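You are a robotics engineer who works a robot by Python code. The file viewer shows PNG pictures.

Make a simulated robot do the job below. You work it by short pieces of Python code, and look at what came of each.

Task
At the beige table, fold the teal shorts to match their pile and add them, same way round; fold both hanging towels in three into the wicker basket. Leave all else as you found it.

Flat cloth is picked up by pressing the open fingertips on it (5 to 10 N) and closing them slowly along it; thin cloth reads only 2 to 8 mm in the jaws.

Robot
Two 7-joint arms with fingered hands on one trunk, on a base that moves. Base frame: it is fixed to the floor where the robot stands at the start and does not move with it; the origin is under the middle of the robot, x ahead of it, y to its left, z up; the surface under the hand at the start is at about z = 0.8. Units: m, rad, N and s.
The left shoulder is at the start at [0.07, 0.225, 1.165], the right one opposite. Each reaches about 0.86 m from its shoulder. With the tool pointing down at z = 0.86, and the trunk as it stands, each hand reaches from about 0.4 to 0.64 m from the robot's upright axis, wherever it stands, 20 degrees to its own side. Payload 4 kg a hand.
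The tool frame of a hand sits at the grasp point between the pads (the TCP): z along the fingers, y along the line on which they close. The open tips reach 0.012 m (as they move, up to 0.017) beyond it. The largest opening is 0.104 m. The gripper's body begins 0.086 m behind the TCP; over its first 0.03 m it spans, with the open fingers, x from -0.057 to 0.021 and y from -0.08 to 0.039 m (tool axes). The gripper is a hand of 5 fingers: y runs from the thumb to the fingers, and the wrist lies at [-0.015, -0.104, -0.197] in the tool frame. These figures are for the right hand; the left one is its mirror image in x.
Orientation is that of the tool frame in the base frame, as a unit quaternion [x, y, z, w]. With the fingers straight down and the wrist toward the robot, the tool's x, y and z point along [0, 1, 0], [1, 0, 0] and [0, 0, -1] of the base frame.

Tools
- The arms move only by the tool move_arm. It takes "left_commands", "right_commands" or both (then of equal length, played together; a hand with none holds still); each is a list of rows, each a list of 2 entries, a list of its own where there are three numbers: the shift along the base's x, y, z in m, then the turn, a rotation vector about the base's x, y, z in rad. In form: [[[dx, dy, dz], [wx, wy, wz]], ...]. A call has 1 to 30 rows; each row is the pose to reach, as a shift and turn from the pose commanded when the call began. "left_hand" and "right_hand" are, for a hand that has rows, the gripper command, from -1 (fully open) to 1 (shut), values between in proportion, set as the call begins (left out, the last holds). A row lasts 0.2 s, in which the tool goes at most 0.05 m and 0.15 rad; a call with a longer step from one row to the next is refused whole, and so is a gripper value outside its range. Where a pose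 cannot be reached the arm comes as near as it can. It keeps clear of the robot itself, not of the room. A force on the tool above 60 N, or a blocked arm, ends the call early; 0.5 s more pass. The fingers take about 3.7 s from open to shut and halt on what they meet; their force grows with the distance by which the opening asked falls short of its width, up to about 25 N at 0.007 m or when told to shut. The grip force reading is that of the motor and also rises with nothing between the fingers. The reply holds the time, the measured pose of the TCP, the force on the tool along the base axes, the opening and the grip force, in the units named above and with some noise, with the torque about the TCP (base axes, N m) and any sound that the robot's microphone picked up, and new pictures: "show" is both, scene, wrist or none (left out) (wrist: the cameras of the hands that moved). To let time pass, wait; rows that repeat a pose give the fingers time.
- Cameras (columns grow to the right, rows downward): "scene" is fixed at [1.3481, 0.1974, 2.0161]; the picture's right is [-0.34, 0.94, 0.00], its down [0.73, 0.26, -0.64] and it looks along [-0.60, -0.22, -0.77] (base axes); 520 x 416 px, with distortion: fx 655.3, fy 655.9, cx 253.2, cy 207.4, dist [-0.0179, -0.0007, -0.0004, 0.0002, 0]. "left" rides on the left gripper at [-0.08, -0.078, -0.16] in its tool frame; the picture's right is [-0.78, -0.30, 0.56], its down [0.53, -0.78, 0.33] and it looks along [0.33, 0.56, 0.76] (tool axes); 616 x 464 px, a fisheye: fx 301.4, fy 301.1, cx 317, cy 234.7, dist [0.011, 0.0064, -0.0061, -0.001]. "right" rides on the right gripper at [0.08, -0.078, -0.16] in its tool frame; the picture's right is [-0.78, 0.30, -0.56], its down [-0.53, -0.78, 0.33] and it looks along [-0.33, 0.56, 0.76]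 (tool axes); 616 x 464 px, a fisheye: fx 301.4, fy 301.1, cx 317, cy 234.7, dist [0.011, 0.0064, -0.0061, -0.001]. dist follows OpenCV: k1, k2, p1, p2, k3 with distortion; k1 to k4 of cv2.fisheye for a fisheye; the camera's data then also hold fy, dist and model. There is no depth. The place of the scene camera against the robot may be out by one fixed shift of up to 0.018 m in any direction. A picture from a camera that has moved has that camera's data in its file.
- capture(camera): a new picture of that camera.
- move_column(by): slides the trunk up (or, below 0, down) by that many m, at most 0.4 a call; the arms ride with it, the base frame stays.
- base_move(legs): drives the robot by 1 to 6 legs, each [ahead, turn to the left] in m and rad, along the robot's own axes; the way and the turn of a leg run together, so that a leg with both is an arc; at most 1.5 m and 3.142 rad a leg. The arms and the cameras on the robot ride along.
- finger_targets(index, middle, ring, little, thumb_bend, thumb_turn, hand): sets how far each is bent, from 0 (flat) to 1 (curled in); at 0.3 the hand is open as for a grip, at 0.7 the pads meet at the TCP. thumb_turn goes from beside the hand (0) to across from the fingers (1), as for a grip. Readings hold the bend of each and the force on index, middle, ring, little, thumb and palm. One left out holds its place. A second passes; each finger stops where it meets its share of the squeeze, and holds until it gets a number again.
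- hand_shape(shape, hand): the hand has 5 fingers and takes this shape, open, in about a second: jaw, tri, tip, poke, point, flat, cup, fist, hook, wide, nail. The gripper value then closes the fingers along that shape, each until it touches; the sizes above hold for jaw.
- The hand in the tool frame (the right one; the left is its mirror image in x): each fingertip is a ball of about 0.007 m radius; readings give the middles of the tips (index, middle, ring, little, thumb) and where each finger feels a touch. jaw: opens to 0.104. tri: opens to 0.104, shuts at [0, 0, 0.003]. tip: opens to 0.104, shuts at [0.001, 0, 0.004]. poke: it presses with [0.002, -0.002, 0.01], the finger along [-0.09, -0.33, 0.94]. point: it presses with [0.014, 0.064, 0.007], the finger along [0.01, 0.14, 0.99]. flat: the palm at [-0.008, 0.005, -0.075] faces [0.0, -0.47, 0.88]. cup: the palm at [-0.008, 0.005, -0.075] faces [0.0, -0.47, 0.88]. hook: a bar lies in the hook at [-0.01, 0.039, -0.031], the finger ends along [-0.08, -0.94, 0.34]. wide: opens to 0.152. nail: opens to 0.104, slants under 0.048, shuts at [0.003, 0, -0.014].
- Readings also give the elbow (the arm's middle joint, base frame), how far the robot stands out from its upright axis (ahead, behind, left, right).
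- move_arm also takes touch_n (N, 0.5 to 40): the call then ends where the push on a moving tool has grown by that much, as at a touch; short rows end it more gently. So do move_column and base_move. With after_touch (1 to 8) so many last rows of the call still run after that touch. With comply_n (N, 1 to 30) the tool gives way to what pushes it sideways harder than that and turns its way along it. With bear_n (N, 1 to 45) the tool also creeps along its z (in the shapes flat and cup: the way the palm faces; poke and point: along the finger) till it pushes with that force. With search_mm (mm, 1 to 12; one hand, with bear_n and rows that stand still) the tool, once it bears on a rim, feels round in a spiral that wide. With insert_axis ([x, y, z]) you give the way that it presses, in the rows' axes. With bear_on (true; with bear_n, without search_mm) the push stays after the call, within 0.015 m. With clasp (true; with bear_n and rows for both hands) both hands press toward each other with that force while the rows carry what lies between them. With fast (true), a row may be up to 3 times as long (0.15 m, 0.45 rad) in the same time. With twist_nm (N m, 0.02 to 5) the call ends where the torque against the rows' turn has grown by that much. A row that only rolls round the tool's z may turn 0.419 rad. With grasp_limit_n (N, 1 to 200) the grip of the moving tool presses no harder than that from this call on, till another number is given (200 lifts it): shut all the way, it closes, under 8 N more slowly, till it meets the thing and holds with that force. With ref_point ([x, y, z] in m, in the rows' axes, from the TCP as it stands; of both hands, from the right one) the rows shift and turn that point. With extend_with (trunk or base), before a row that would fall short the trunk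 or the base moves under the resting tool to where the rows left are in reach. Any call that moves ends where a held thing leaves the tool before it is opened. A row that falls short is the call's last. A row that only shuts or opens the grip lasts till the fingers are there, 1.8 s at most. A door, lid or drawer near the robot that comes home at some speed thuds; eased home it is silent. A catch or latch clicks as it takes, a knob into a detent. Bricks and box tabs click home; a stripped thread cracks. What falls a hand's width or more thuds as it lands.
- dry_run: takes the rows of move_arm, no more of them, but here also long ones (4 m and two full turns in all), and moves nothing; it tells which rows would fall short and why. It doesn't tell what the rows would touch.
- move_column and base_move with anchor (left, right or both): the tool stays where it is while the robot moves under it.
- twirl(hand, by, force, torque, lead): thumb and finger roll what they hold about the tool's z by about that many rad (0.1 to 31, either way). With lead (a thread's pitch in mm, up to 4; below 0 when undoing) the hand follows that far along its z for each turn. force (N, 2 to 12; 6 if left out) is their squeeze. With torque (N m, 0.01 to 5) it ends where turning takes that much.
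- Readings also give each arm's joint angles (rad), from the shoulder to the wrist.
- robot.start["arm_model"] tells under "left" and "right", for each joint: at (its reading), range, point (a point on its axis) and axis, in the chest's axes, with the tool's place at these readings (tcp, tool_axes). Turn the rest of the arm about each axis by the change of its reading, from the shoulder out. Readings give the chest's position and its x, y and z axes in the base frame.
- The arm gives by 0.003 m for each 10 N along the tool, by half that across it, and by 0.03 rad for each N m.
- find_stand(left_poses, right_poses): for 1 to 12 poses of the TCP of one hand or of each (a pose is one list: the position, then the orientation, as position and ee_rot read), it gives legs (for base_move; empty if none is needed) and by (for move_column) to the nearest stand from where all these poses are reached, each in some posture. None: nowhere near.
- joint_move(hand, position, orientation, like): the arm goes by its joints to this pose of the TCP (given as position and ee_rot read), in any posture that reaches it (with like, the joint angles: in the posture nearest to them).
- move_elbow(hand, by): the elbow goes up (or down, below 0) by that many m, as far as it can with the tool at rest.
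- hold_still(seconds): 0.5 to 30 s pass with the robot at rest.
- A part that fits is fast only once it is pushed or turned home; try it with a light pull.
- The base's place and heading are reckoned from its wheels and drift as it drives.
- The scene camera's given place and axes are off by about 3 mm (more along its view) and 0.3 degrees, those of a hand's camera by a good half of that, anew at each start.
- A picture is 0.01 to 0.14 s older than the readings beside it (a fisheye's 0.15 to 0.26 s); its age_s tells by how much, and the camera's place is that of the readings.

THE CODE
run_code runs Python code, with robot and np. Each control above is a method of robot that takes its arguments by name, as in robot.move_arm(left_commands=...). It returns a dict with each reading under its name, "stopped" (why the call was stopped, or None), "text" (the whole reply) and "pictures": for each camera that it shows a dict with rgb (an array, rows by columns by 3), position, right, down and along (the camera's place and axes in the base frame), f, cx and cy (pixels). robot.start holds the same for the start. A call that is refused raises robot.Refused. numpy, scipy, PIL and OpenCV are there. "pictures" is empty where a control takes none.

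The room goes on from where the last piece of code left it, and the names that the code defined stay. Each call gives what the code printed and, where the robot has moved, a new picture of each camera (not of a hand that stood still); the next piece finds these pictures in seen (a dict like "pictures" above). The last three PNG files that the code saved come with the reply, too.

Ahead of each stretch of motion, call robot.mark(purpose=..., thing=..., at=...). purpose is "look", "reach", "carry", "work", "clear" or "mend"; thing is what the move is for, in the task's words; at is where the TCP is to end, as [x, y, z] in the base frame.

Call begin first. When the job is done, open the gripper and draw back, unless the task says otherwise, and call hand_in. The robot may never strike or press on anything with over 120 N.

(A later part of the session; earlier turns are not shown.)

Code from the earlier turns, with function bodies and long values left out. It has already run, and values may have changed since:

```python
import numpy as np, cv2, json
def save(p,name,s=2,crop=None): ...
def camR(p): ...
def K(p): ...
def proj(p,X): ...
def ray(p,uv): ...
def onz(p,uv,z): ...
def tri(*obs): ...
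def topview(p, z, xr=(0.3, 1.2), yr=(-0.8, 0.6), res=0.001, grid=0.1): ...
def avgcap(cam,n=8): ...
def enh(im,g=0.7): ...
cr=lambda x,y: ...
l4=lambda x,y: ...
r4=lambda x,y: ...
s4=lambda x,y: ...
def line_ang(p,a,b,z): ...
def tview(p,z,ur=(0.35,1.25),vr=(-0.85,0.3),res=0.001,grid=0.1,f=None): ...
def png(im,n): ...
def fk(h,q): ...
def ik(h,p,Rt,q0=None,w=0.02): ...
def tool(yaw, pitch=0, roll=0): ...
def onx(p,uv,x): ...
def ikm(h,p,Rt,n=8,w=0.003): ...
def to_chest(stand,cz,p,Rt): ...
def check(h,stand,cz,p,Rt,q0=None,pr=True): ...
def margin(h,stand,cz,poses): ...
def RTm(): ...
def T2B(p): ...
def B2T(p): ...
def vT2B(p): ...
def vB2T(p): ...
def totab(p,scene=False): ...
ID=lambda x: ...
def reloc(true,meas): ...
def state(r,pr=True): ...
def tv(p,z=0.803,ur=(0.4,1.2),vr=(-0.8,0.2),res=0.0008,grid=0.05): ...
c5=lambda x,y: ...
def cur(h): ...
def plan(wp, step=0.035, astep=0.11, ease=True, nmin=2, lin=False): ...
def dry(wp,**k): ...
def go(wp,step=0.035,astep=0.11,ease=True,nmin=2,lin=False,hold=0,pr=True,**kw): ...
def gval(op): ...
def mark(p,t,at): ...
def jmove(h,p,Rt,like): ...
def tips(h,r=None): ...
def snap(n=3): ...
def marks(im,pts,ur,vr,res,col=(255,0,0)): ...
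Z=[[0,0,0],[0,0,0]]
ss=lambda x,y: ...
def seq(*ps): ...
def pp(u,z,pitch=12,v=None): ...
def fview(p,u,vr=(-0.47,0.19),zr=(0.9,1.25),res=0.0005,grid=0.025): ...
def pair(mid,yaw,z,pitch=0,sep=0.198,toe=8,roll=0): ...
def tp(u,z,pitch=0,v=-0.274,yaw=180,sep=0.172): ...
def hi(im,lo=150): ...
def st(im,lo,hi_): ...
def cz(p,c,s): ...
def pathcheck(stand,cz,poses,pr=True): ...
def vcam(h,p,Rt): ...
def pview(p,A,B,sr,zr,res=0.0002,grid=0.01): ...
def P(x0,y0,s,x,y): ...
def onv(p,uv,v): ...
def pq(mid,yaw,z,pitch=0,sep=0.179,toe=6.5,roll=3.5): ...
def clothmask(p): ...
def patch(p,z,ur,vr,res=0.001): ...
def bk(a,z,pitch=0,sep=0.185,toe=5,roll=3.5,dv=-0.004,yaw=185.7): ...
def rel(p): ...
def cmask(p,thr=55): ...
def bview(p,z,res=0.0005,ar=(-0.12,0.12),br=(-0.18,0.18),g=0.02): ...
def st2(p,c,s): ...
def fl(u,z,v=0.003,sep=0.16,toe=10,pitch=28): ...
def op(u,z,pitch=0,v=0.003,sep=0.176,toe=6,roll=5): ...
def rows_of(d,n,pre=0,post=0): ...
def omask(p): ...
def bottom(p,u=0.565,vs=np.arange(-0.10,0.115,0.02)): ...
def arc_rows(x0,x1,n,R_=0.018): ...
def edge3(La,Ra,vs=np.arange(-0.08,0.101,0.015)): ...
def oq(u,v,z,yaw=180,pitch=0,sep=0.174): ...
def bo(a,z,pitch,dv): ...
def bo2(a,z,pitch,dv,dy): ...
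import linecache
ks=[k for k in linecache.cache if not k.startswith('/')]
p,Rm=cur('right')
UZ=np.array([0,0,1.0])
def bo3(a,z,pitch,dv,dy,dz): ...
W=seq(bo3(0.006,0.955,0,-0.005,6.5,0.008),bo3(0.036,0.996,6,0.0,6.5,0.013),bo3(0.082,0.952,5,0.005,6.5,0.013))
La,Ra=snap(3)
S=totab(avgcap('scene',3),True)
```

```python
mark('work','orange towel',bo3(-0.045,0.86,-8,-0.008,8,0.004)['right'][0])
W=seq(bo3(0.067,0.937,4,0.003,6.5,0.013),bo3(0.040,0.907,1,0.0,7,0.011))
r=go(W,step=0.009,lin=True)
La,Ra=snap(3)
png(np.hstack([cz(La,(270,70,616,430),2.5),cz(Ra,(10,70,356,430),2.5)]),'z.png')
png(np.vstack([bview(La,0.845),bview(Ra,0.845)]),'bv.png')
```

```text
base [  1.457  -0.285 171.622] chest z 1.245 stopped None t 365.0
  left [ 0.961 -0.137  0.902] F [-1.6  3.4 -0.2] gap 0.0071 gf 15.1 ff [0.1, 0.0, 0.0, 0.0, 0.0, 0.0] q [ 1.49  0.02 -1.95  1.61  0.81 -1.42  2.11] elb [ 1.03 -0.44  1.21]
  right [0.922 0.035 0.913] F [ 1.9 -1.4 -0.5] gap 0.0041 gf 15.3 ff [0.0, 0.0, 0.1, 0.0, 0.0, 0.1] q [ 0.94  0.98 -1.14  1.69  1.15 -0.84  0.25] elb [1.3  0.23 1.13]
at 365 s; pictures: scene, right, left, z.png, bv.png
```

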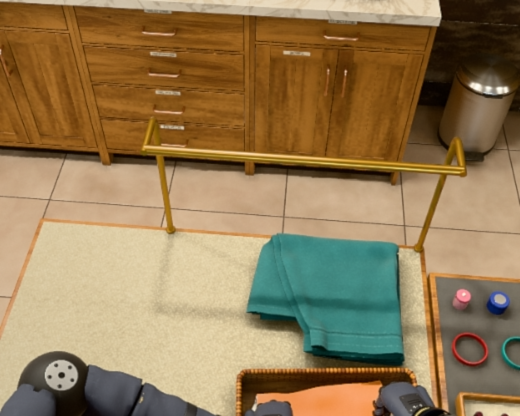

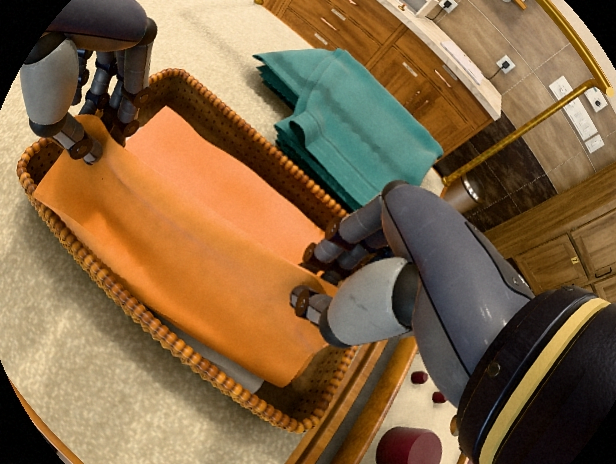

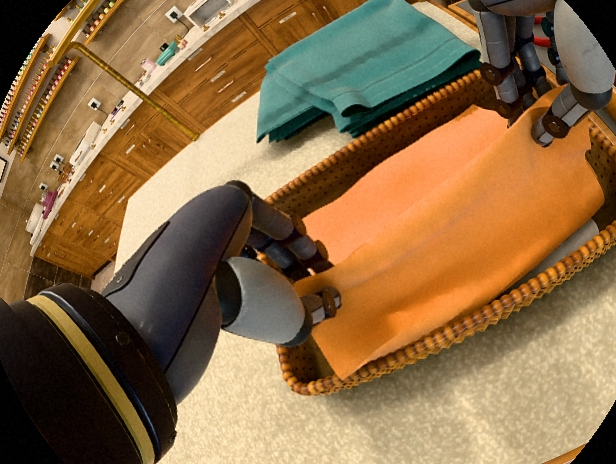

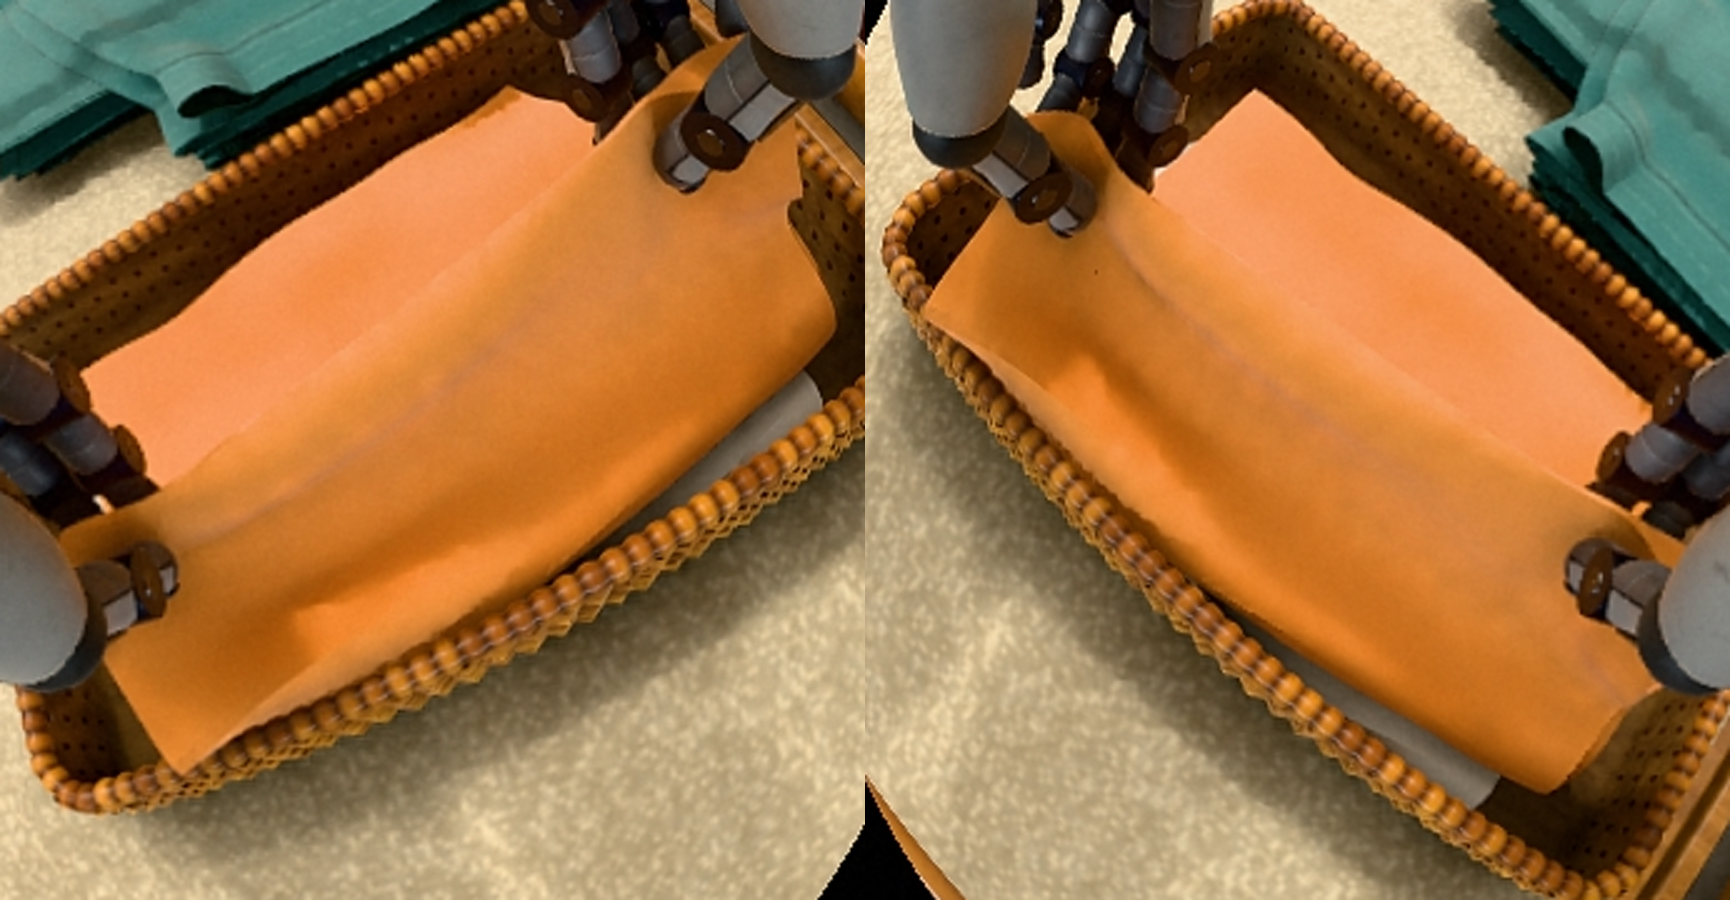

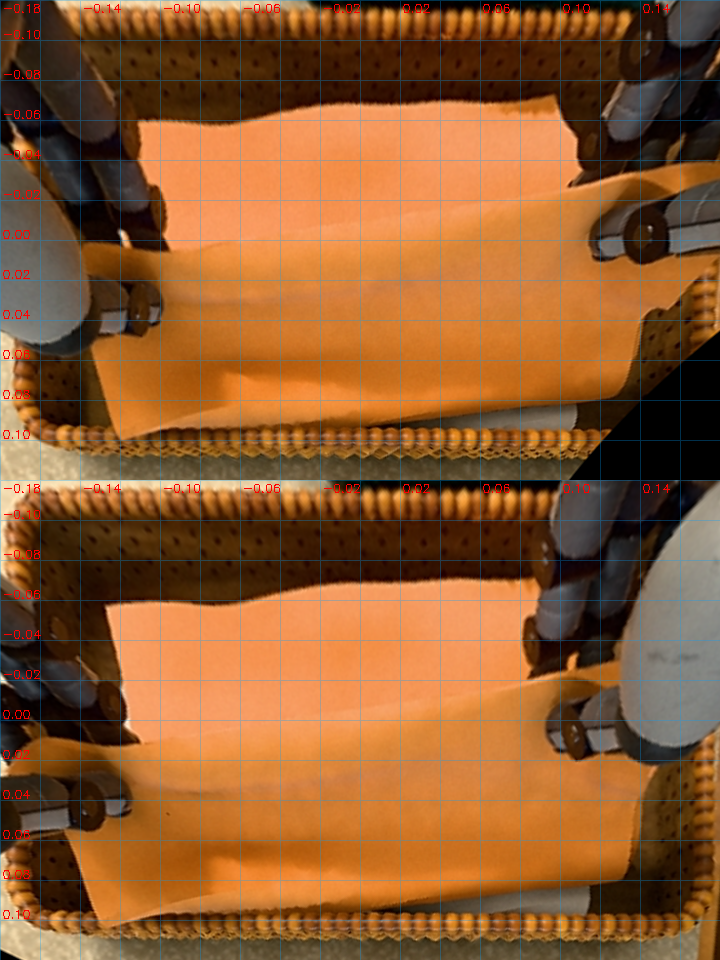

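```python
W=seq(bo3(-0.002,0.880,-4,-0.005,7,0.008),bo3(-0.034,0.863,-8,-0.008,6.5,0.005))
r=go(W,step=0.009,lin=True)
La,Ra=snap(3)
png(np.hstack([cz(La,(270,70,616,464),2.5),cz(Ra,(0,70,346,464),2.5)]),'z.png')
png(np.vstack([bview(La,0.845),bview(Ra,0.845)]),'bv.png')
S=totab(avgcap('scene',3),True); png(cz(S,(200,300,460,416),4),'s.png')
```

```text
base [  1.457  -0.285 171.622] chest z 1.246 stopped None t 368.0
  left [ 0.888 -0.152  0.86 ] F [-0.4  3.1  0.2] gap 0.0071 gf 14.6 ff [0.1, 0.1, 0.0, 0.0, 0.1, 0.1] q [ 1.41  0.06 -1.92  1.28  0.95 -1.15  1.78] elb [ 1.03 -0.45  1.19]
  right [0.85  0.02  0.866] F [ 1.2 -2.7 -0.2] gap 0.0041 gf 14.8 ff [0.1, 0.0, 0.0, 0.1, 0.0, 0.0] q [ 1.04  0.64 -1.18  1.21  1.22 -0.96  0.06] elb [1.21 0.16 1.11]
at 368 s; pictures: scene, right, left, z.png, bv.png, s.png
```

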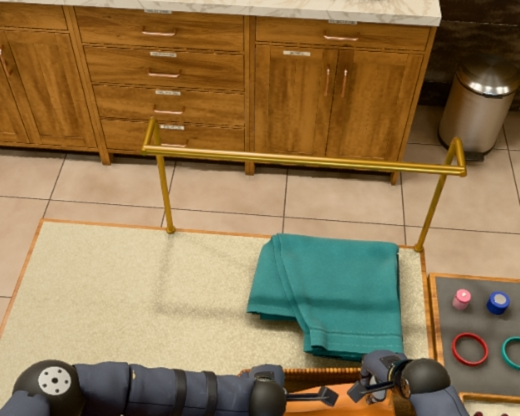

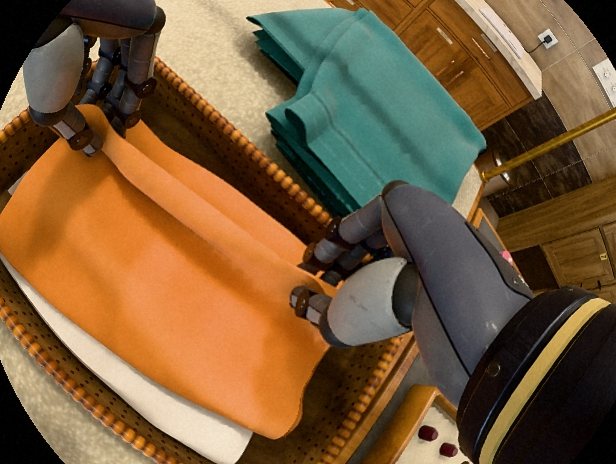

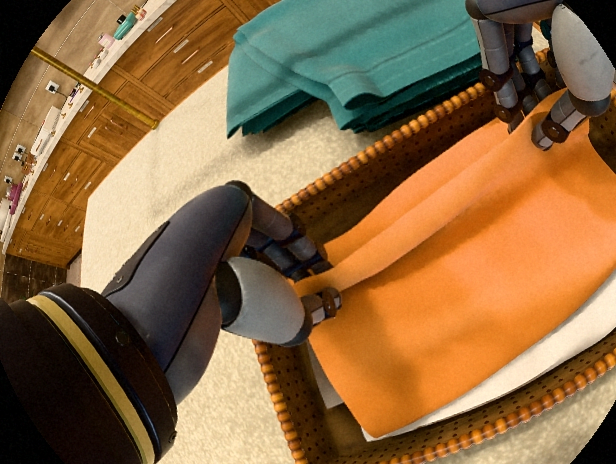

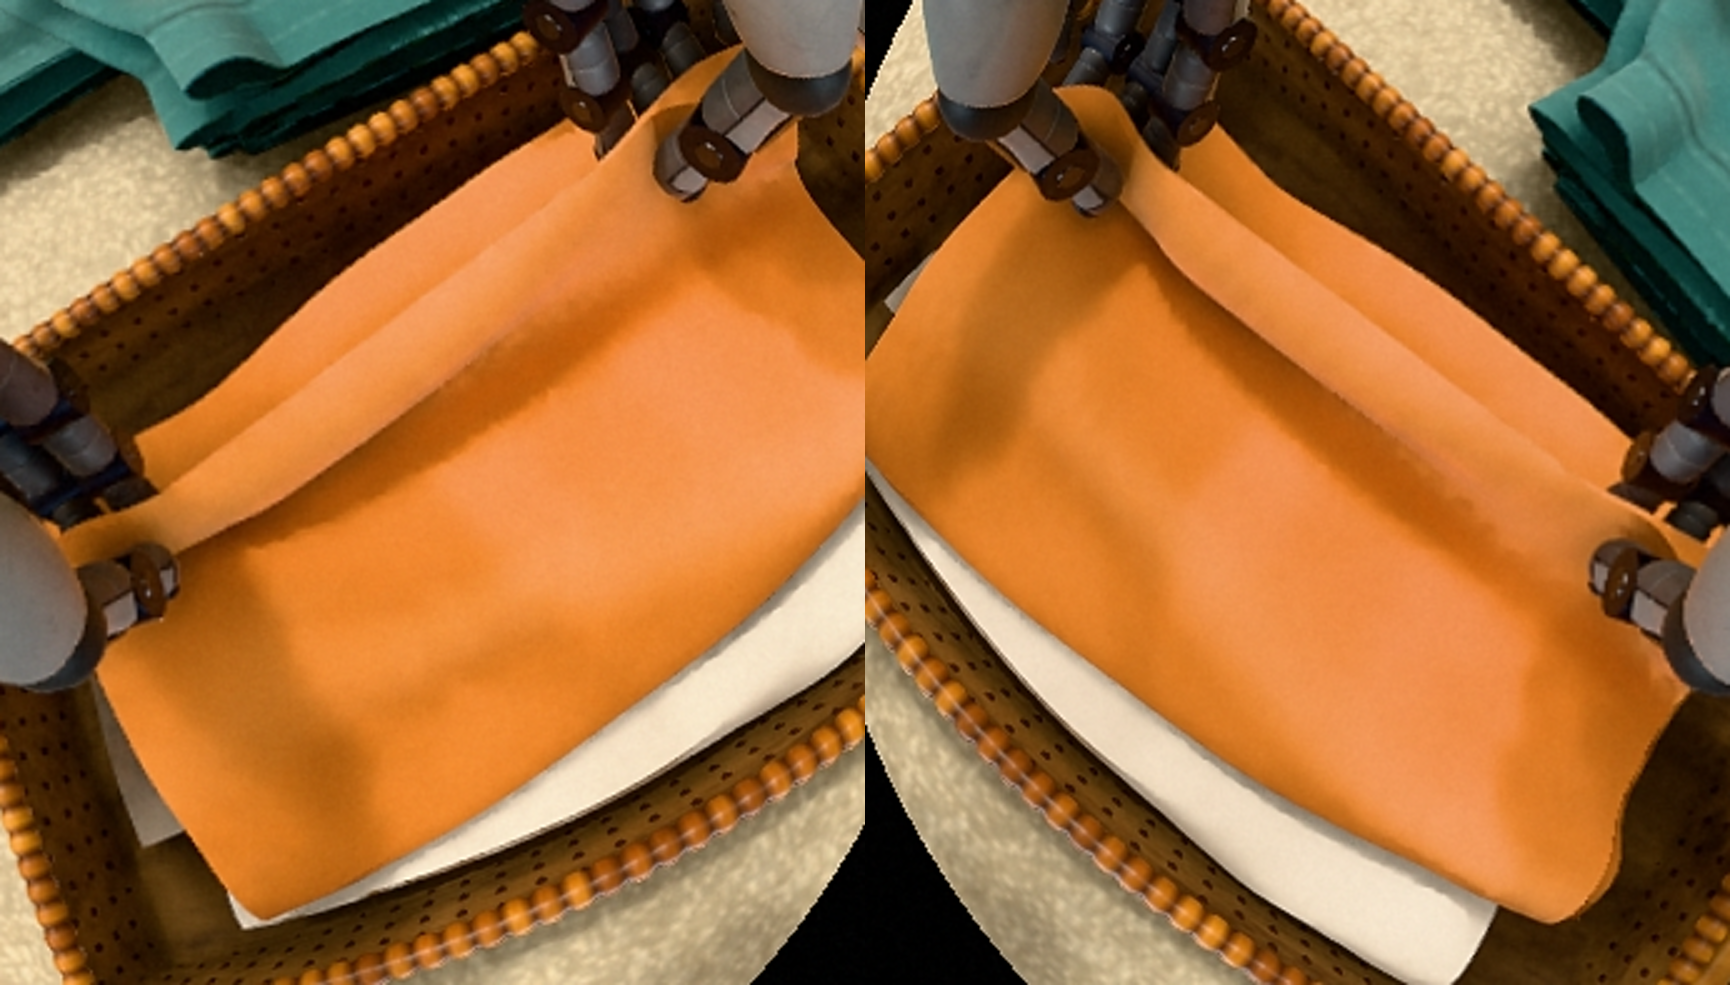

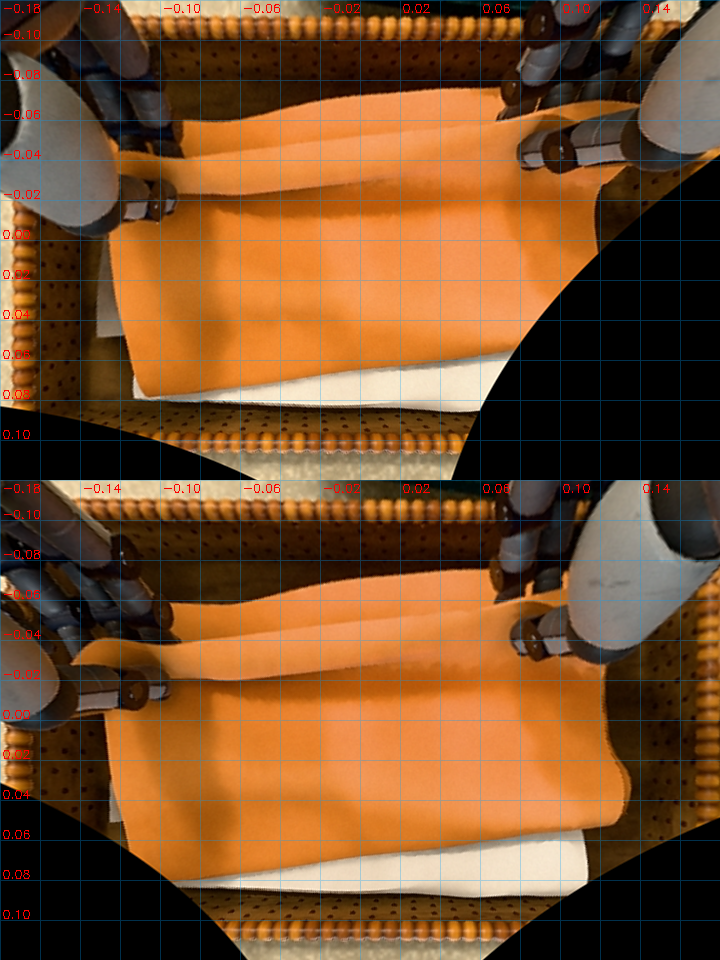

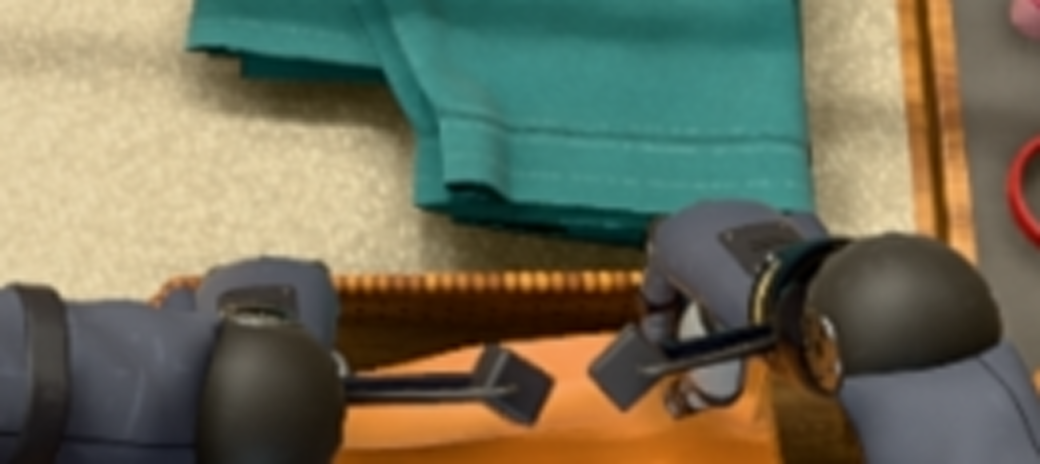

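```python
W=seq(bo3(-0.046,0.859,-15,-0.009,6,0.011))
print([(rel(l[0]),rel(r_[0])) for l,r_ in zip(W['left'],W['right'])]); print(dry(W))
r=go(W,step=0.005,astep=0.05)
for h in ('left','right'): print(h,[rel(t).tolist() for t in tips(h)])
La,Ra=snap(3)
png(np.hstack([cz(La,(270,70,616,464),2.5),cz(Ra,(0,70,346,464),2.5)]),'z.png')
png(np.vstack([bview(La,0.845),bview(Ra,0.845)]),'bv.png')
S=totab(avgcap('scene',3),True); png(cz(S,(200,300,460,416),4),'s.png')
```

```text
[(array([-0.037, -0.097,  0.854]), array([-0.055,  0.079,  0.864]))]
2 rows: every row is in reach
None
base [  1.457  -0.285 171.622] chest z 1.246 stopped None t 369.3
  left [ 0.876 -0.154  0.853] F [-4.4  3.7  0.5] gap 0.0068 gf 15.2 ff [0.0, 0.1, 0.0, 0.0, 0.0, 0.0] q [ 1.38  0.06 -1.86  1.13  1.11 -1.11  1.57] elb [ 1.04 -0.45  1.18]
  right [0.84  0.018 0.864] F [ 1.5 -0.7 -0.9] gap 0.0041 gf 15.1 ff [0.1, 0.0, 0.0, 0.0, 0.0, 0.0] q [ 1.11  0.52 -1.21  1.01  1.25 -1.08  0.  ] elb [1.18 0.13 1.12]
left [[-0.045, -0.091, 0.848], [-0.044, -0.107, 0.846], [-0.041, -0.123, 0.851], [-0.045, -0.14, 0.859], [-0.028, -0.094, 0.853]]
right [[-0.062, 0.069, 0.857], [-0.063, 0.088, 0.858], [-0.068, 0.103, 0.861], [-0.069, 0.119, 0.872], [-0.048, 0.077, 0.866]]
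at 369 s; pictures: scene, right, left, z.png, bv.png, s.png
```

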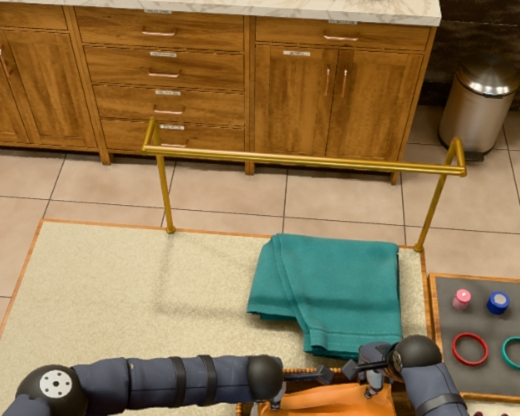

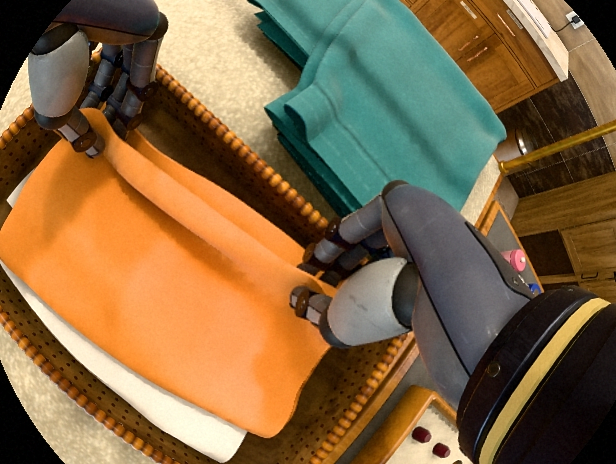

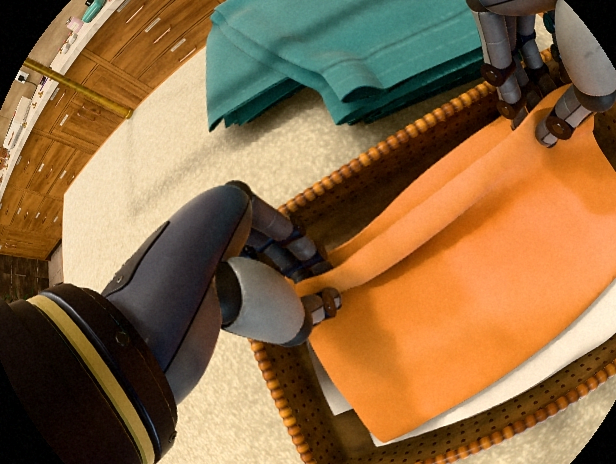

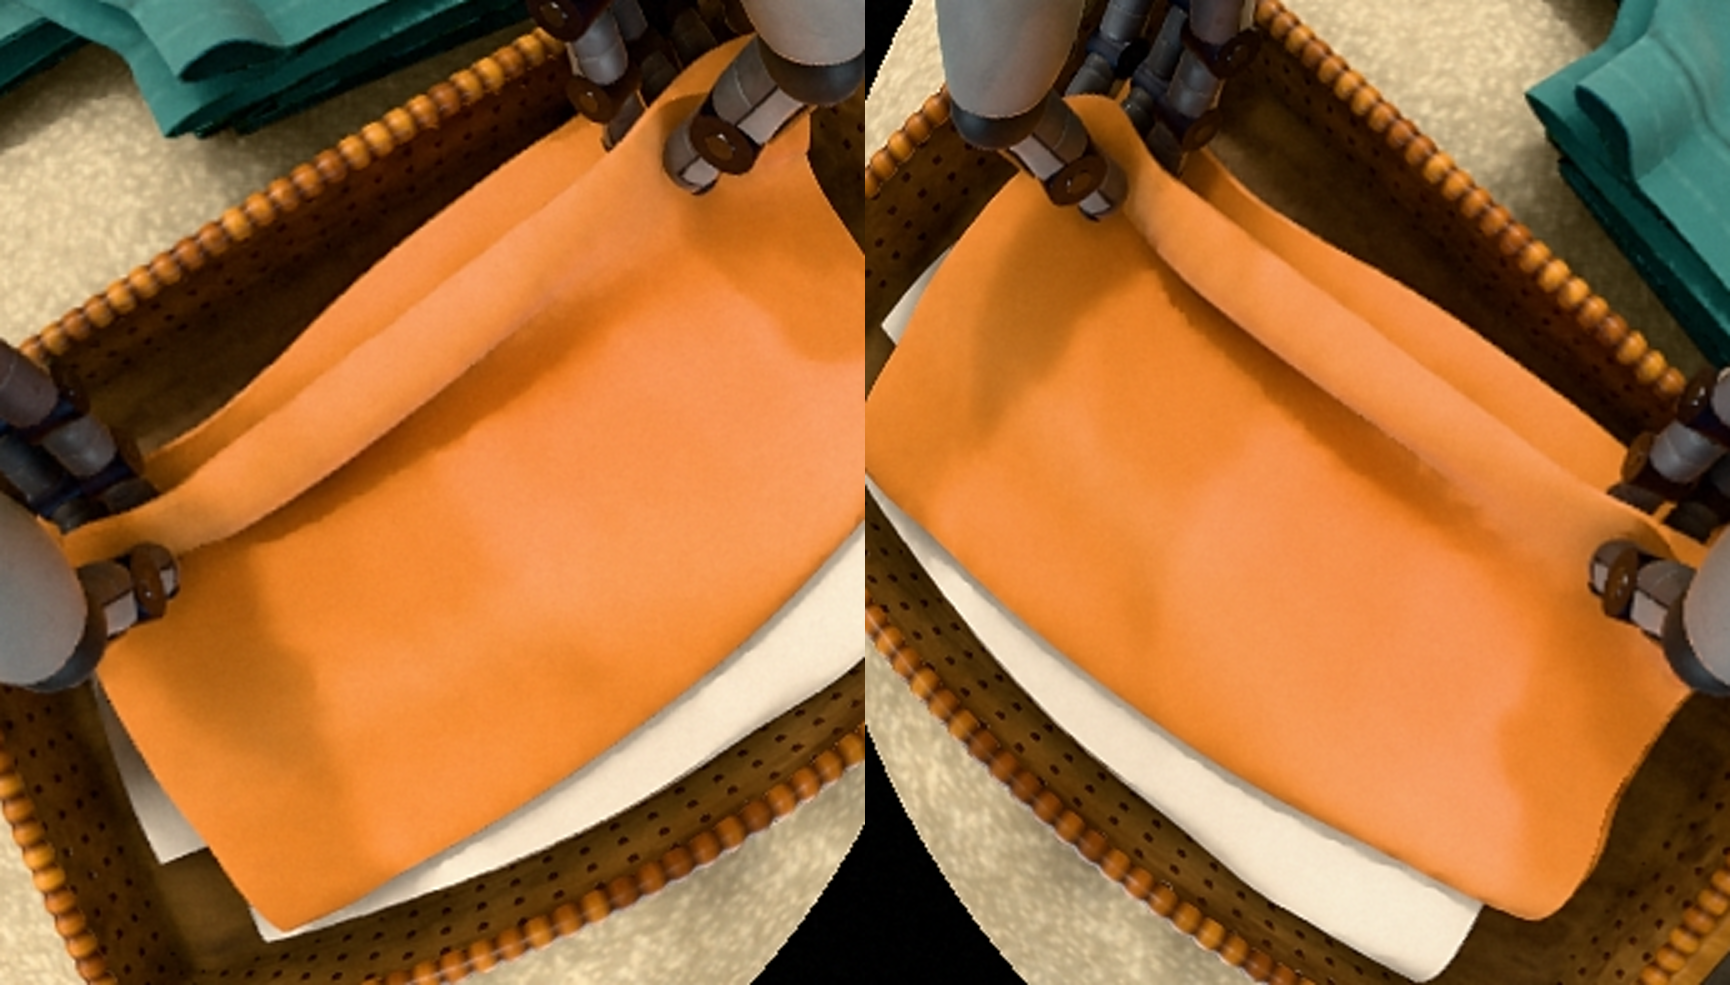

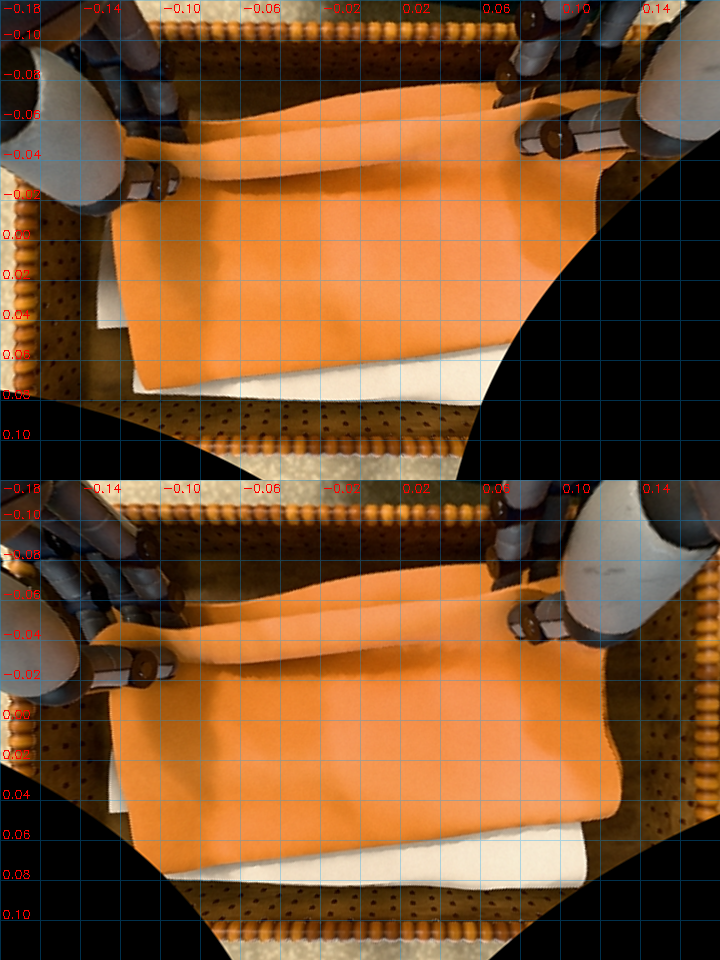

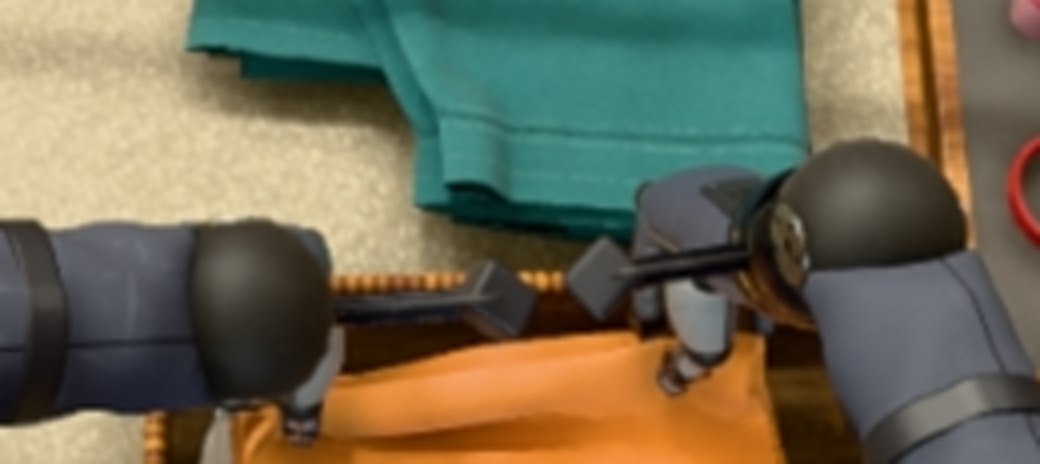

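```python
Wc=seq(bk(0.03,1.0,4,sep=0.20,toe=5.5,roll=4.5,dv=-0.008,yaw=186.7))
print(dry(seq(bo3(-0.049,0.875,-13,-0.009,6,0.009),bo3(-0.05,0.905,-9,-0.009,5,0.006),{h:Wc[h][0] for h in Wc})))
mark('clear','orange towel',Wc['right'][-1][0])
r=go(seq(bo3(-0.046,0.862,-14.5,-0.009,6,0.011)),step=0.001,hold=2,left_hand=gval(0.026),right_hand=gval(0.026))
r=go(seq(bo3(-0.049,0.877,-13,-0.009,6,0.009),bo3(-0.05,0.907,-9,-0.009,5,0.006)),step=0.013,pr=False)
print(r['stopped'])
r=go(Wc,step=0.016,left_hand=gval(0.07),right_hand=gval(0.07))
La,Ra=snap(4)
png(np.hstack([cz(La,(270,70,616,464),2.5),cz(Ra,(0,70,346,464),2.5)]),'z.png')
png(np.vstack([bview(La,0.845),bview(Ra,0.845)]),'bv.png')
S=totab(avgcap('scene',3),True); png(cz(S,(200,300,460,416),4),'s.png')
```

```text
6 rows: every row is in reach
None
base [  1.457  -0.285 171.622] chest z 1.246 stopped None t 371.5
  left [ 0.874 -0.156  0.857] F [-2.2  2.1 -0.3] gap 0.0282 gf 0.2 ff [0.0, 0.0, 0.0, 0.0, 0.0, 0.0] q [ 1.38  0.06 -1.86  1.14  1.1  -1.12  1.57] elb [ 1.04 -0.45  1.18]
  right [0.839 0.019 0.867] F [ 1.3  1.1 -1.6] gap 0.0282 gf 0.1 ff [0.0, 0.0, 0.0, 0.0, 0.0, 0.1] q [ 1.11  0.53 -1.2   1.02  1.25 -1.08  0.01] elb [1.18 0.13 1.12]
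None
base [  1.457  -0.285 171.622] chest z 1.245 stopped None t 375.3
  left [ 0.944 -0.16   0.999] F [-2.   0.6 -0.5] gap 0.068 gf 0.1 ff [0.0, 0.1, 0.0, 0.0, 0.0, 0.0] q [ 1.69  0.15 -1.87  1.79  0.9  -1.42  1.97] elb [ 1.03 -0.48  1.28]
  right [0.921 0.039 1.   ] F [-0.8  0.1 -0.6] gap 0.0683 gf 0.0 ff [0.0, 0.0, 0.0, 0.0, 0.0, 0.0] q [ 1.06  1.04 -1.09  1.83  1.13 -0.97  0.43] elb [1.3  0.24 1.16]
at 375 s; pictures: scene, right, left, z.png, bv.png, s.png
```

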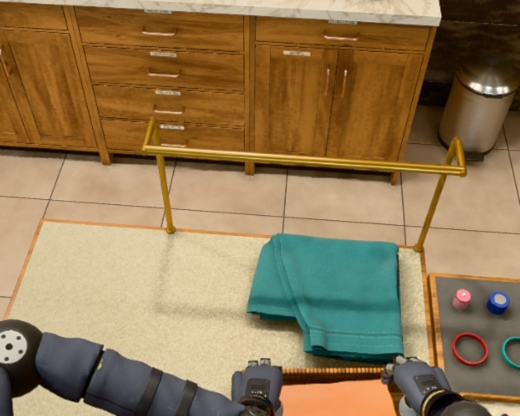

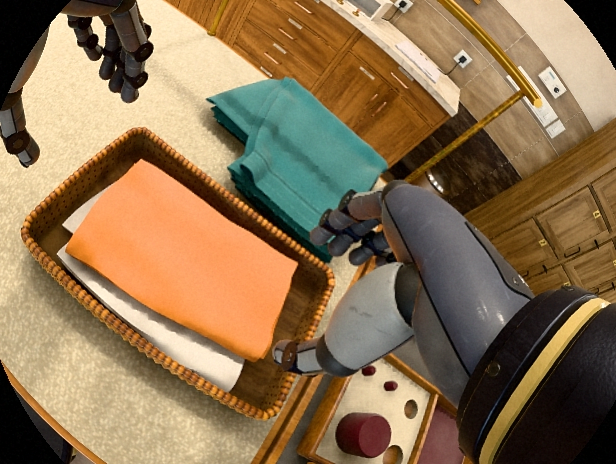

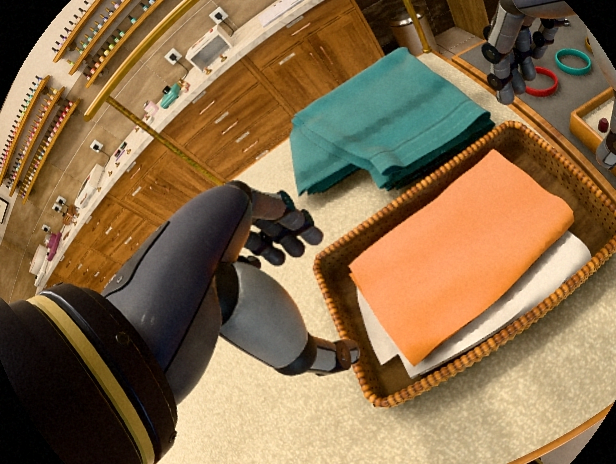

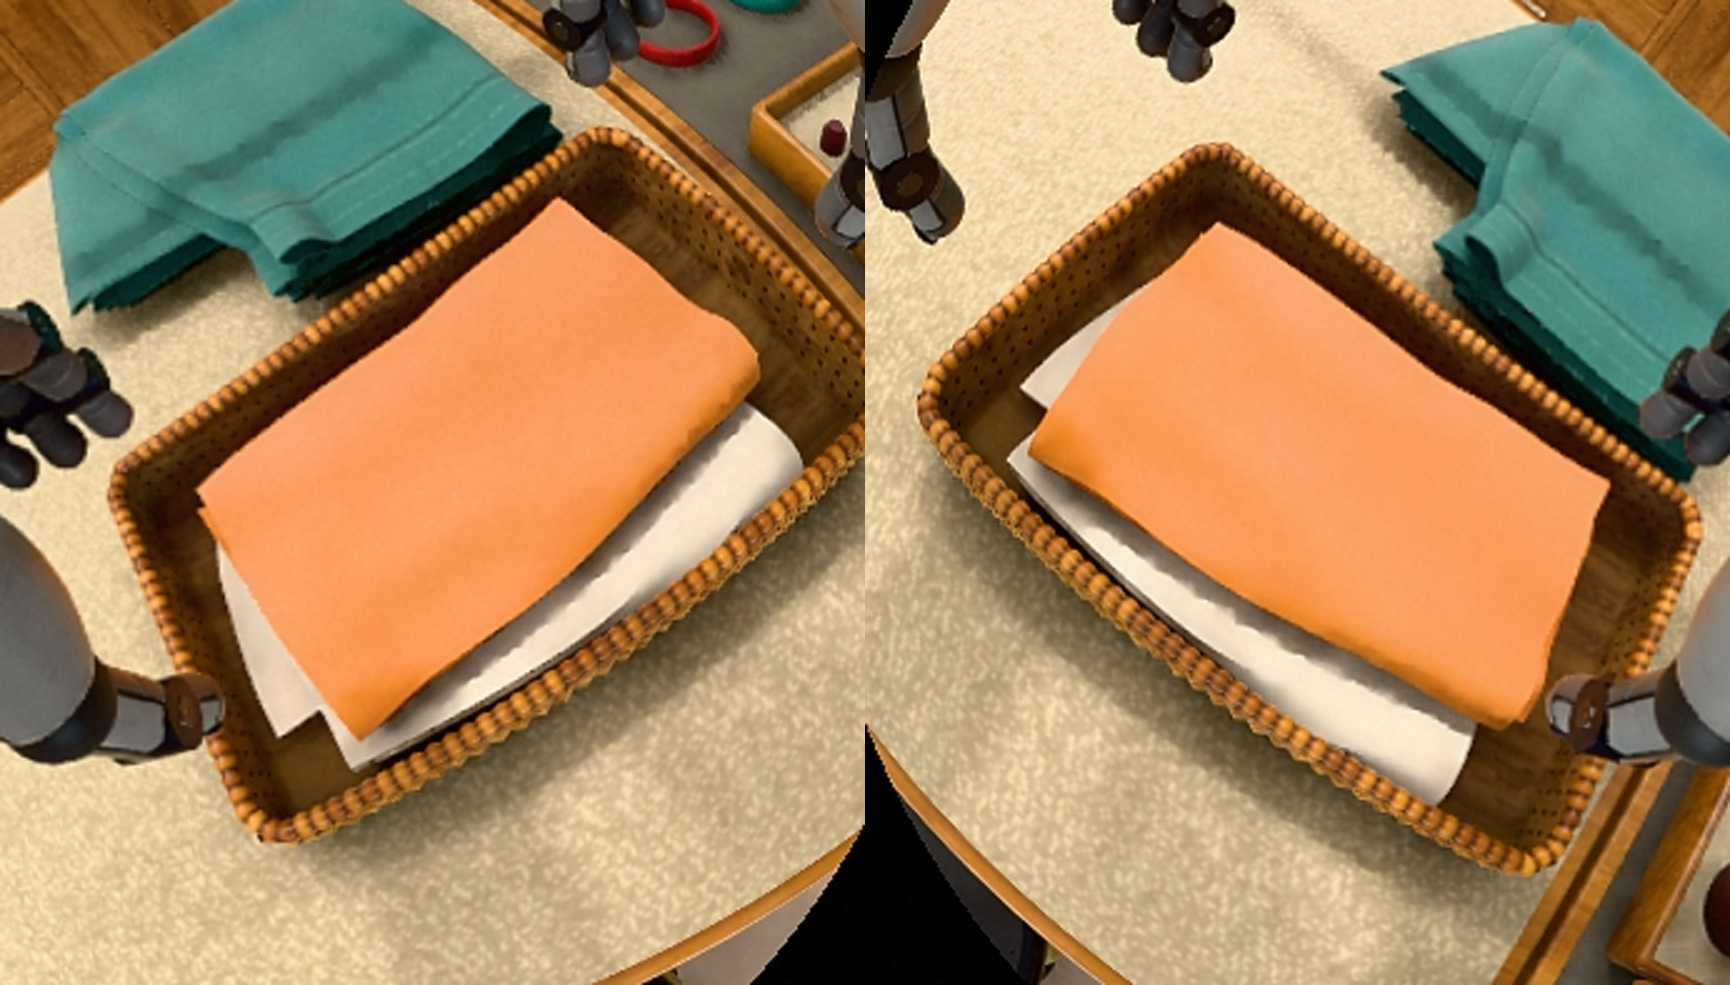

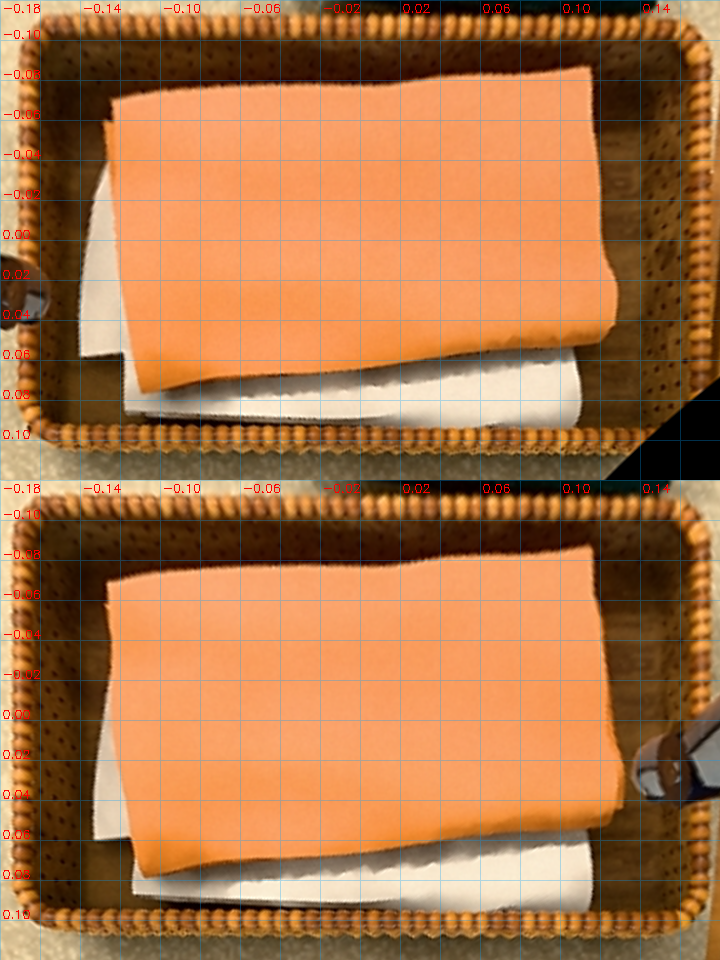

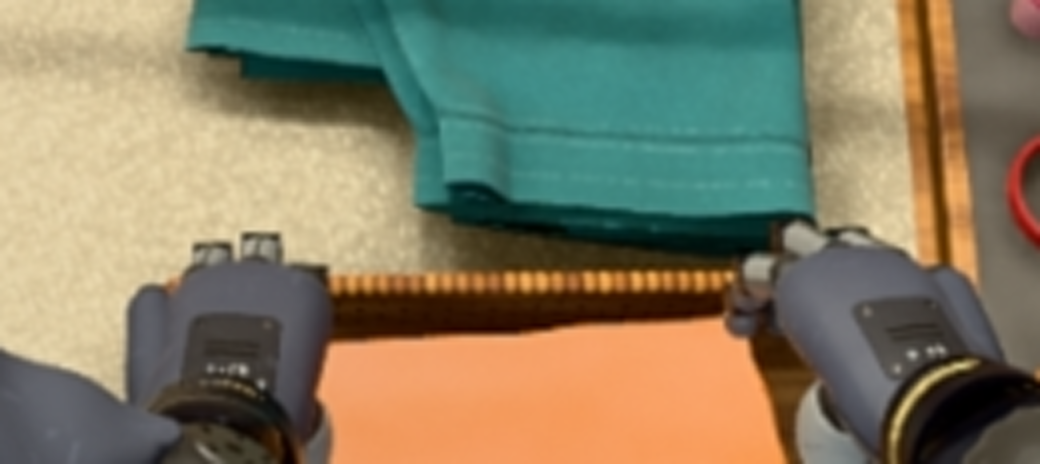

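```python
We=seq(bk(0.13,1.08,14,sep=0.22,toe=5.5,roll=4.5,dv=-0.015,yaw=185.7))
print(dry(We))
mark('clear','orange towel',We['right'][-1][0])
r=go(We,step=0.022,left_hand=-1,right_hand=-1)
La,Ra=snap(4)
S=totab(avgcap('scene',4),True)
s0=robot.start['pictures']['scene']['rgb']
png(cv2.resize(np.hstack([s0,S['rgb']]),None,fx=1.7,fy=1.7,interpolation=cv2.INTER_CUBIC),'cmp.png')
save(La,'l.png',1.5); save(Ra,'r.png',1.5)
```

```text
5 rows: every row is in reach
None
base [  1.457  -0.285 171.622] chest z 1.245 stopped None t 377.1
  left [ 1.044 -0.166  1.081] F [-3.2 -0.2  0. ] gap 0.1037 gf 0.1 ff [0.0, 0.0, 0.0, 0.1, 0.0, 0.0] q [ 1.84  0.06 -1.77  2.14  0.95 -1.77  2.23] elb [ 1.04 -0.45  1.33]
  right [1.022 0.053 1.08 ] F [ 0.2  1.  -0.6] gap 0.0986 gf 0.0 ff [0.1, 0.0, 0.0, 0.1, 0.0, 0.1] q [ 0.99  1.48 -0.97  2.26  1.17 -0.8   0.6 ] elb [1.42 0.28 1.23]
at 377 s; pictures: scene, right, left, cmp.png, l.png, r.png
```

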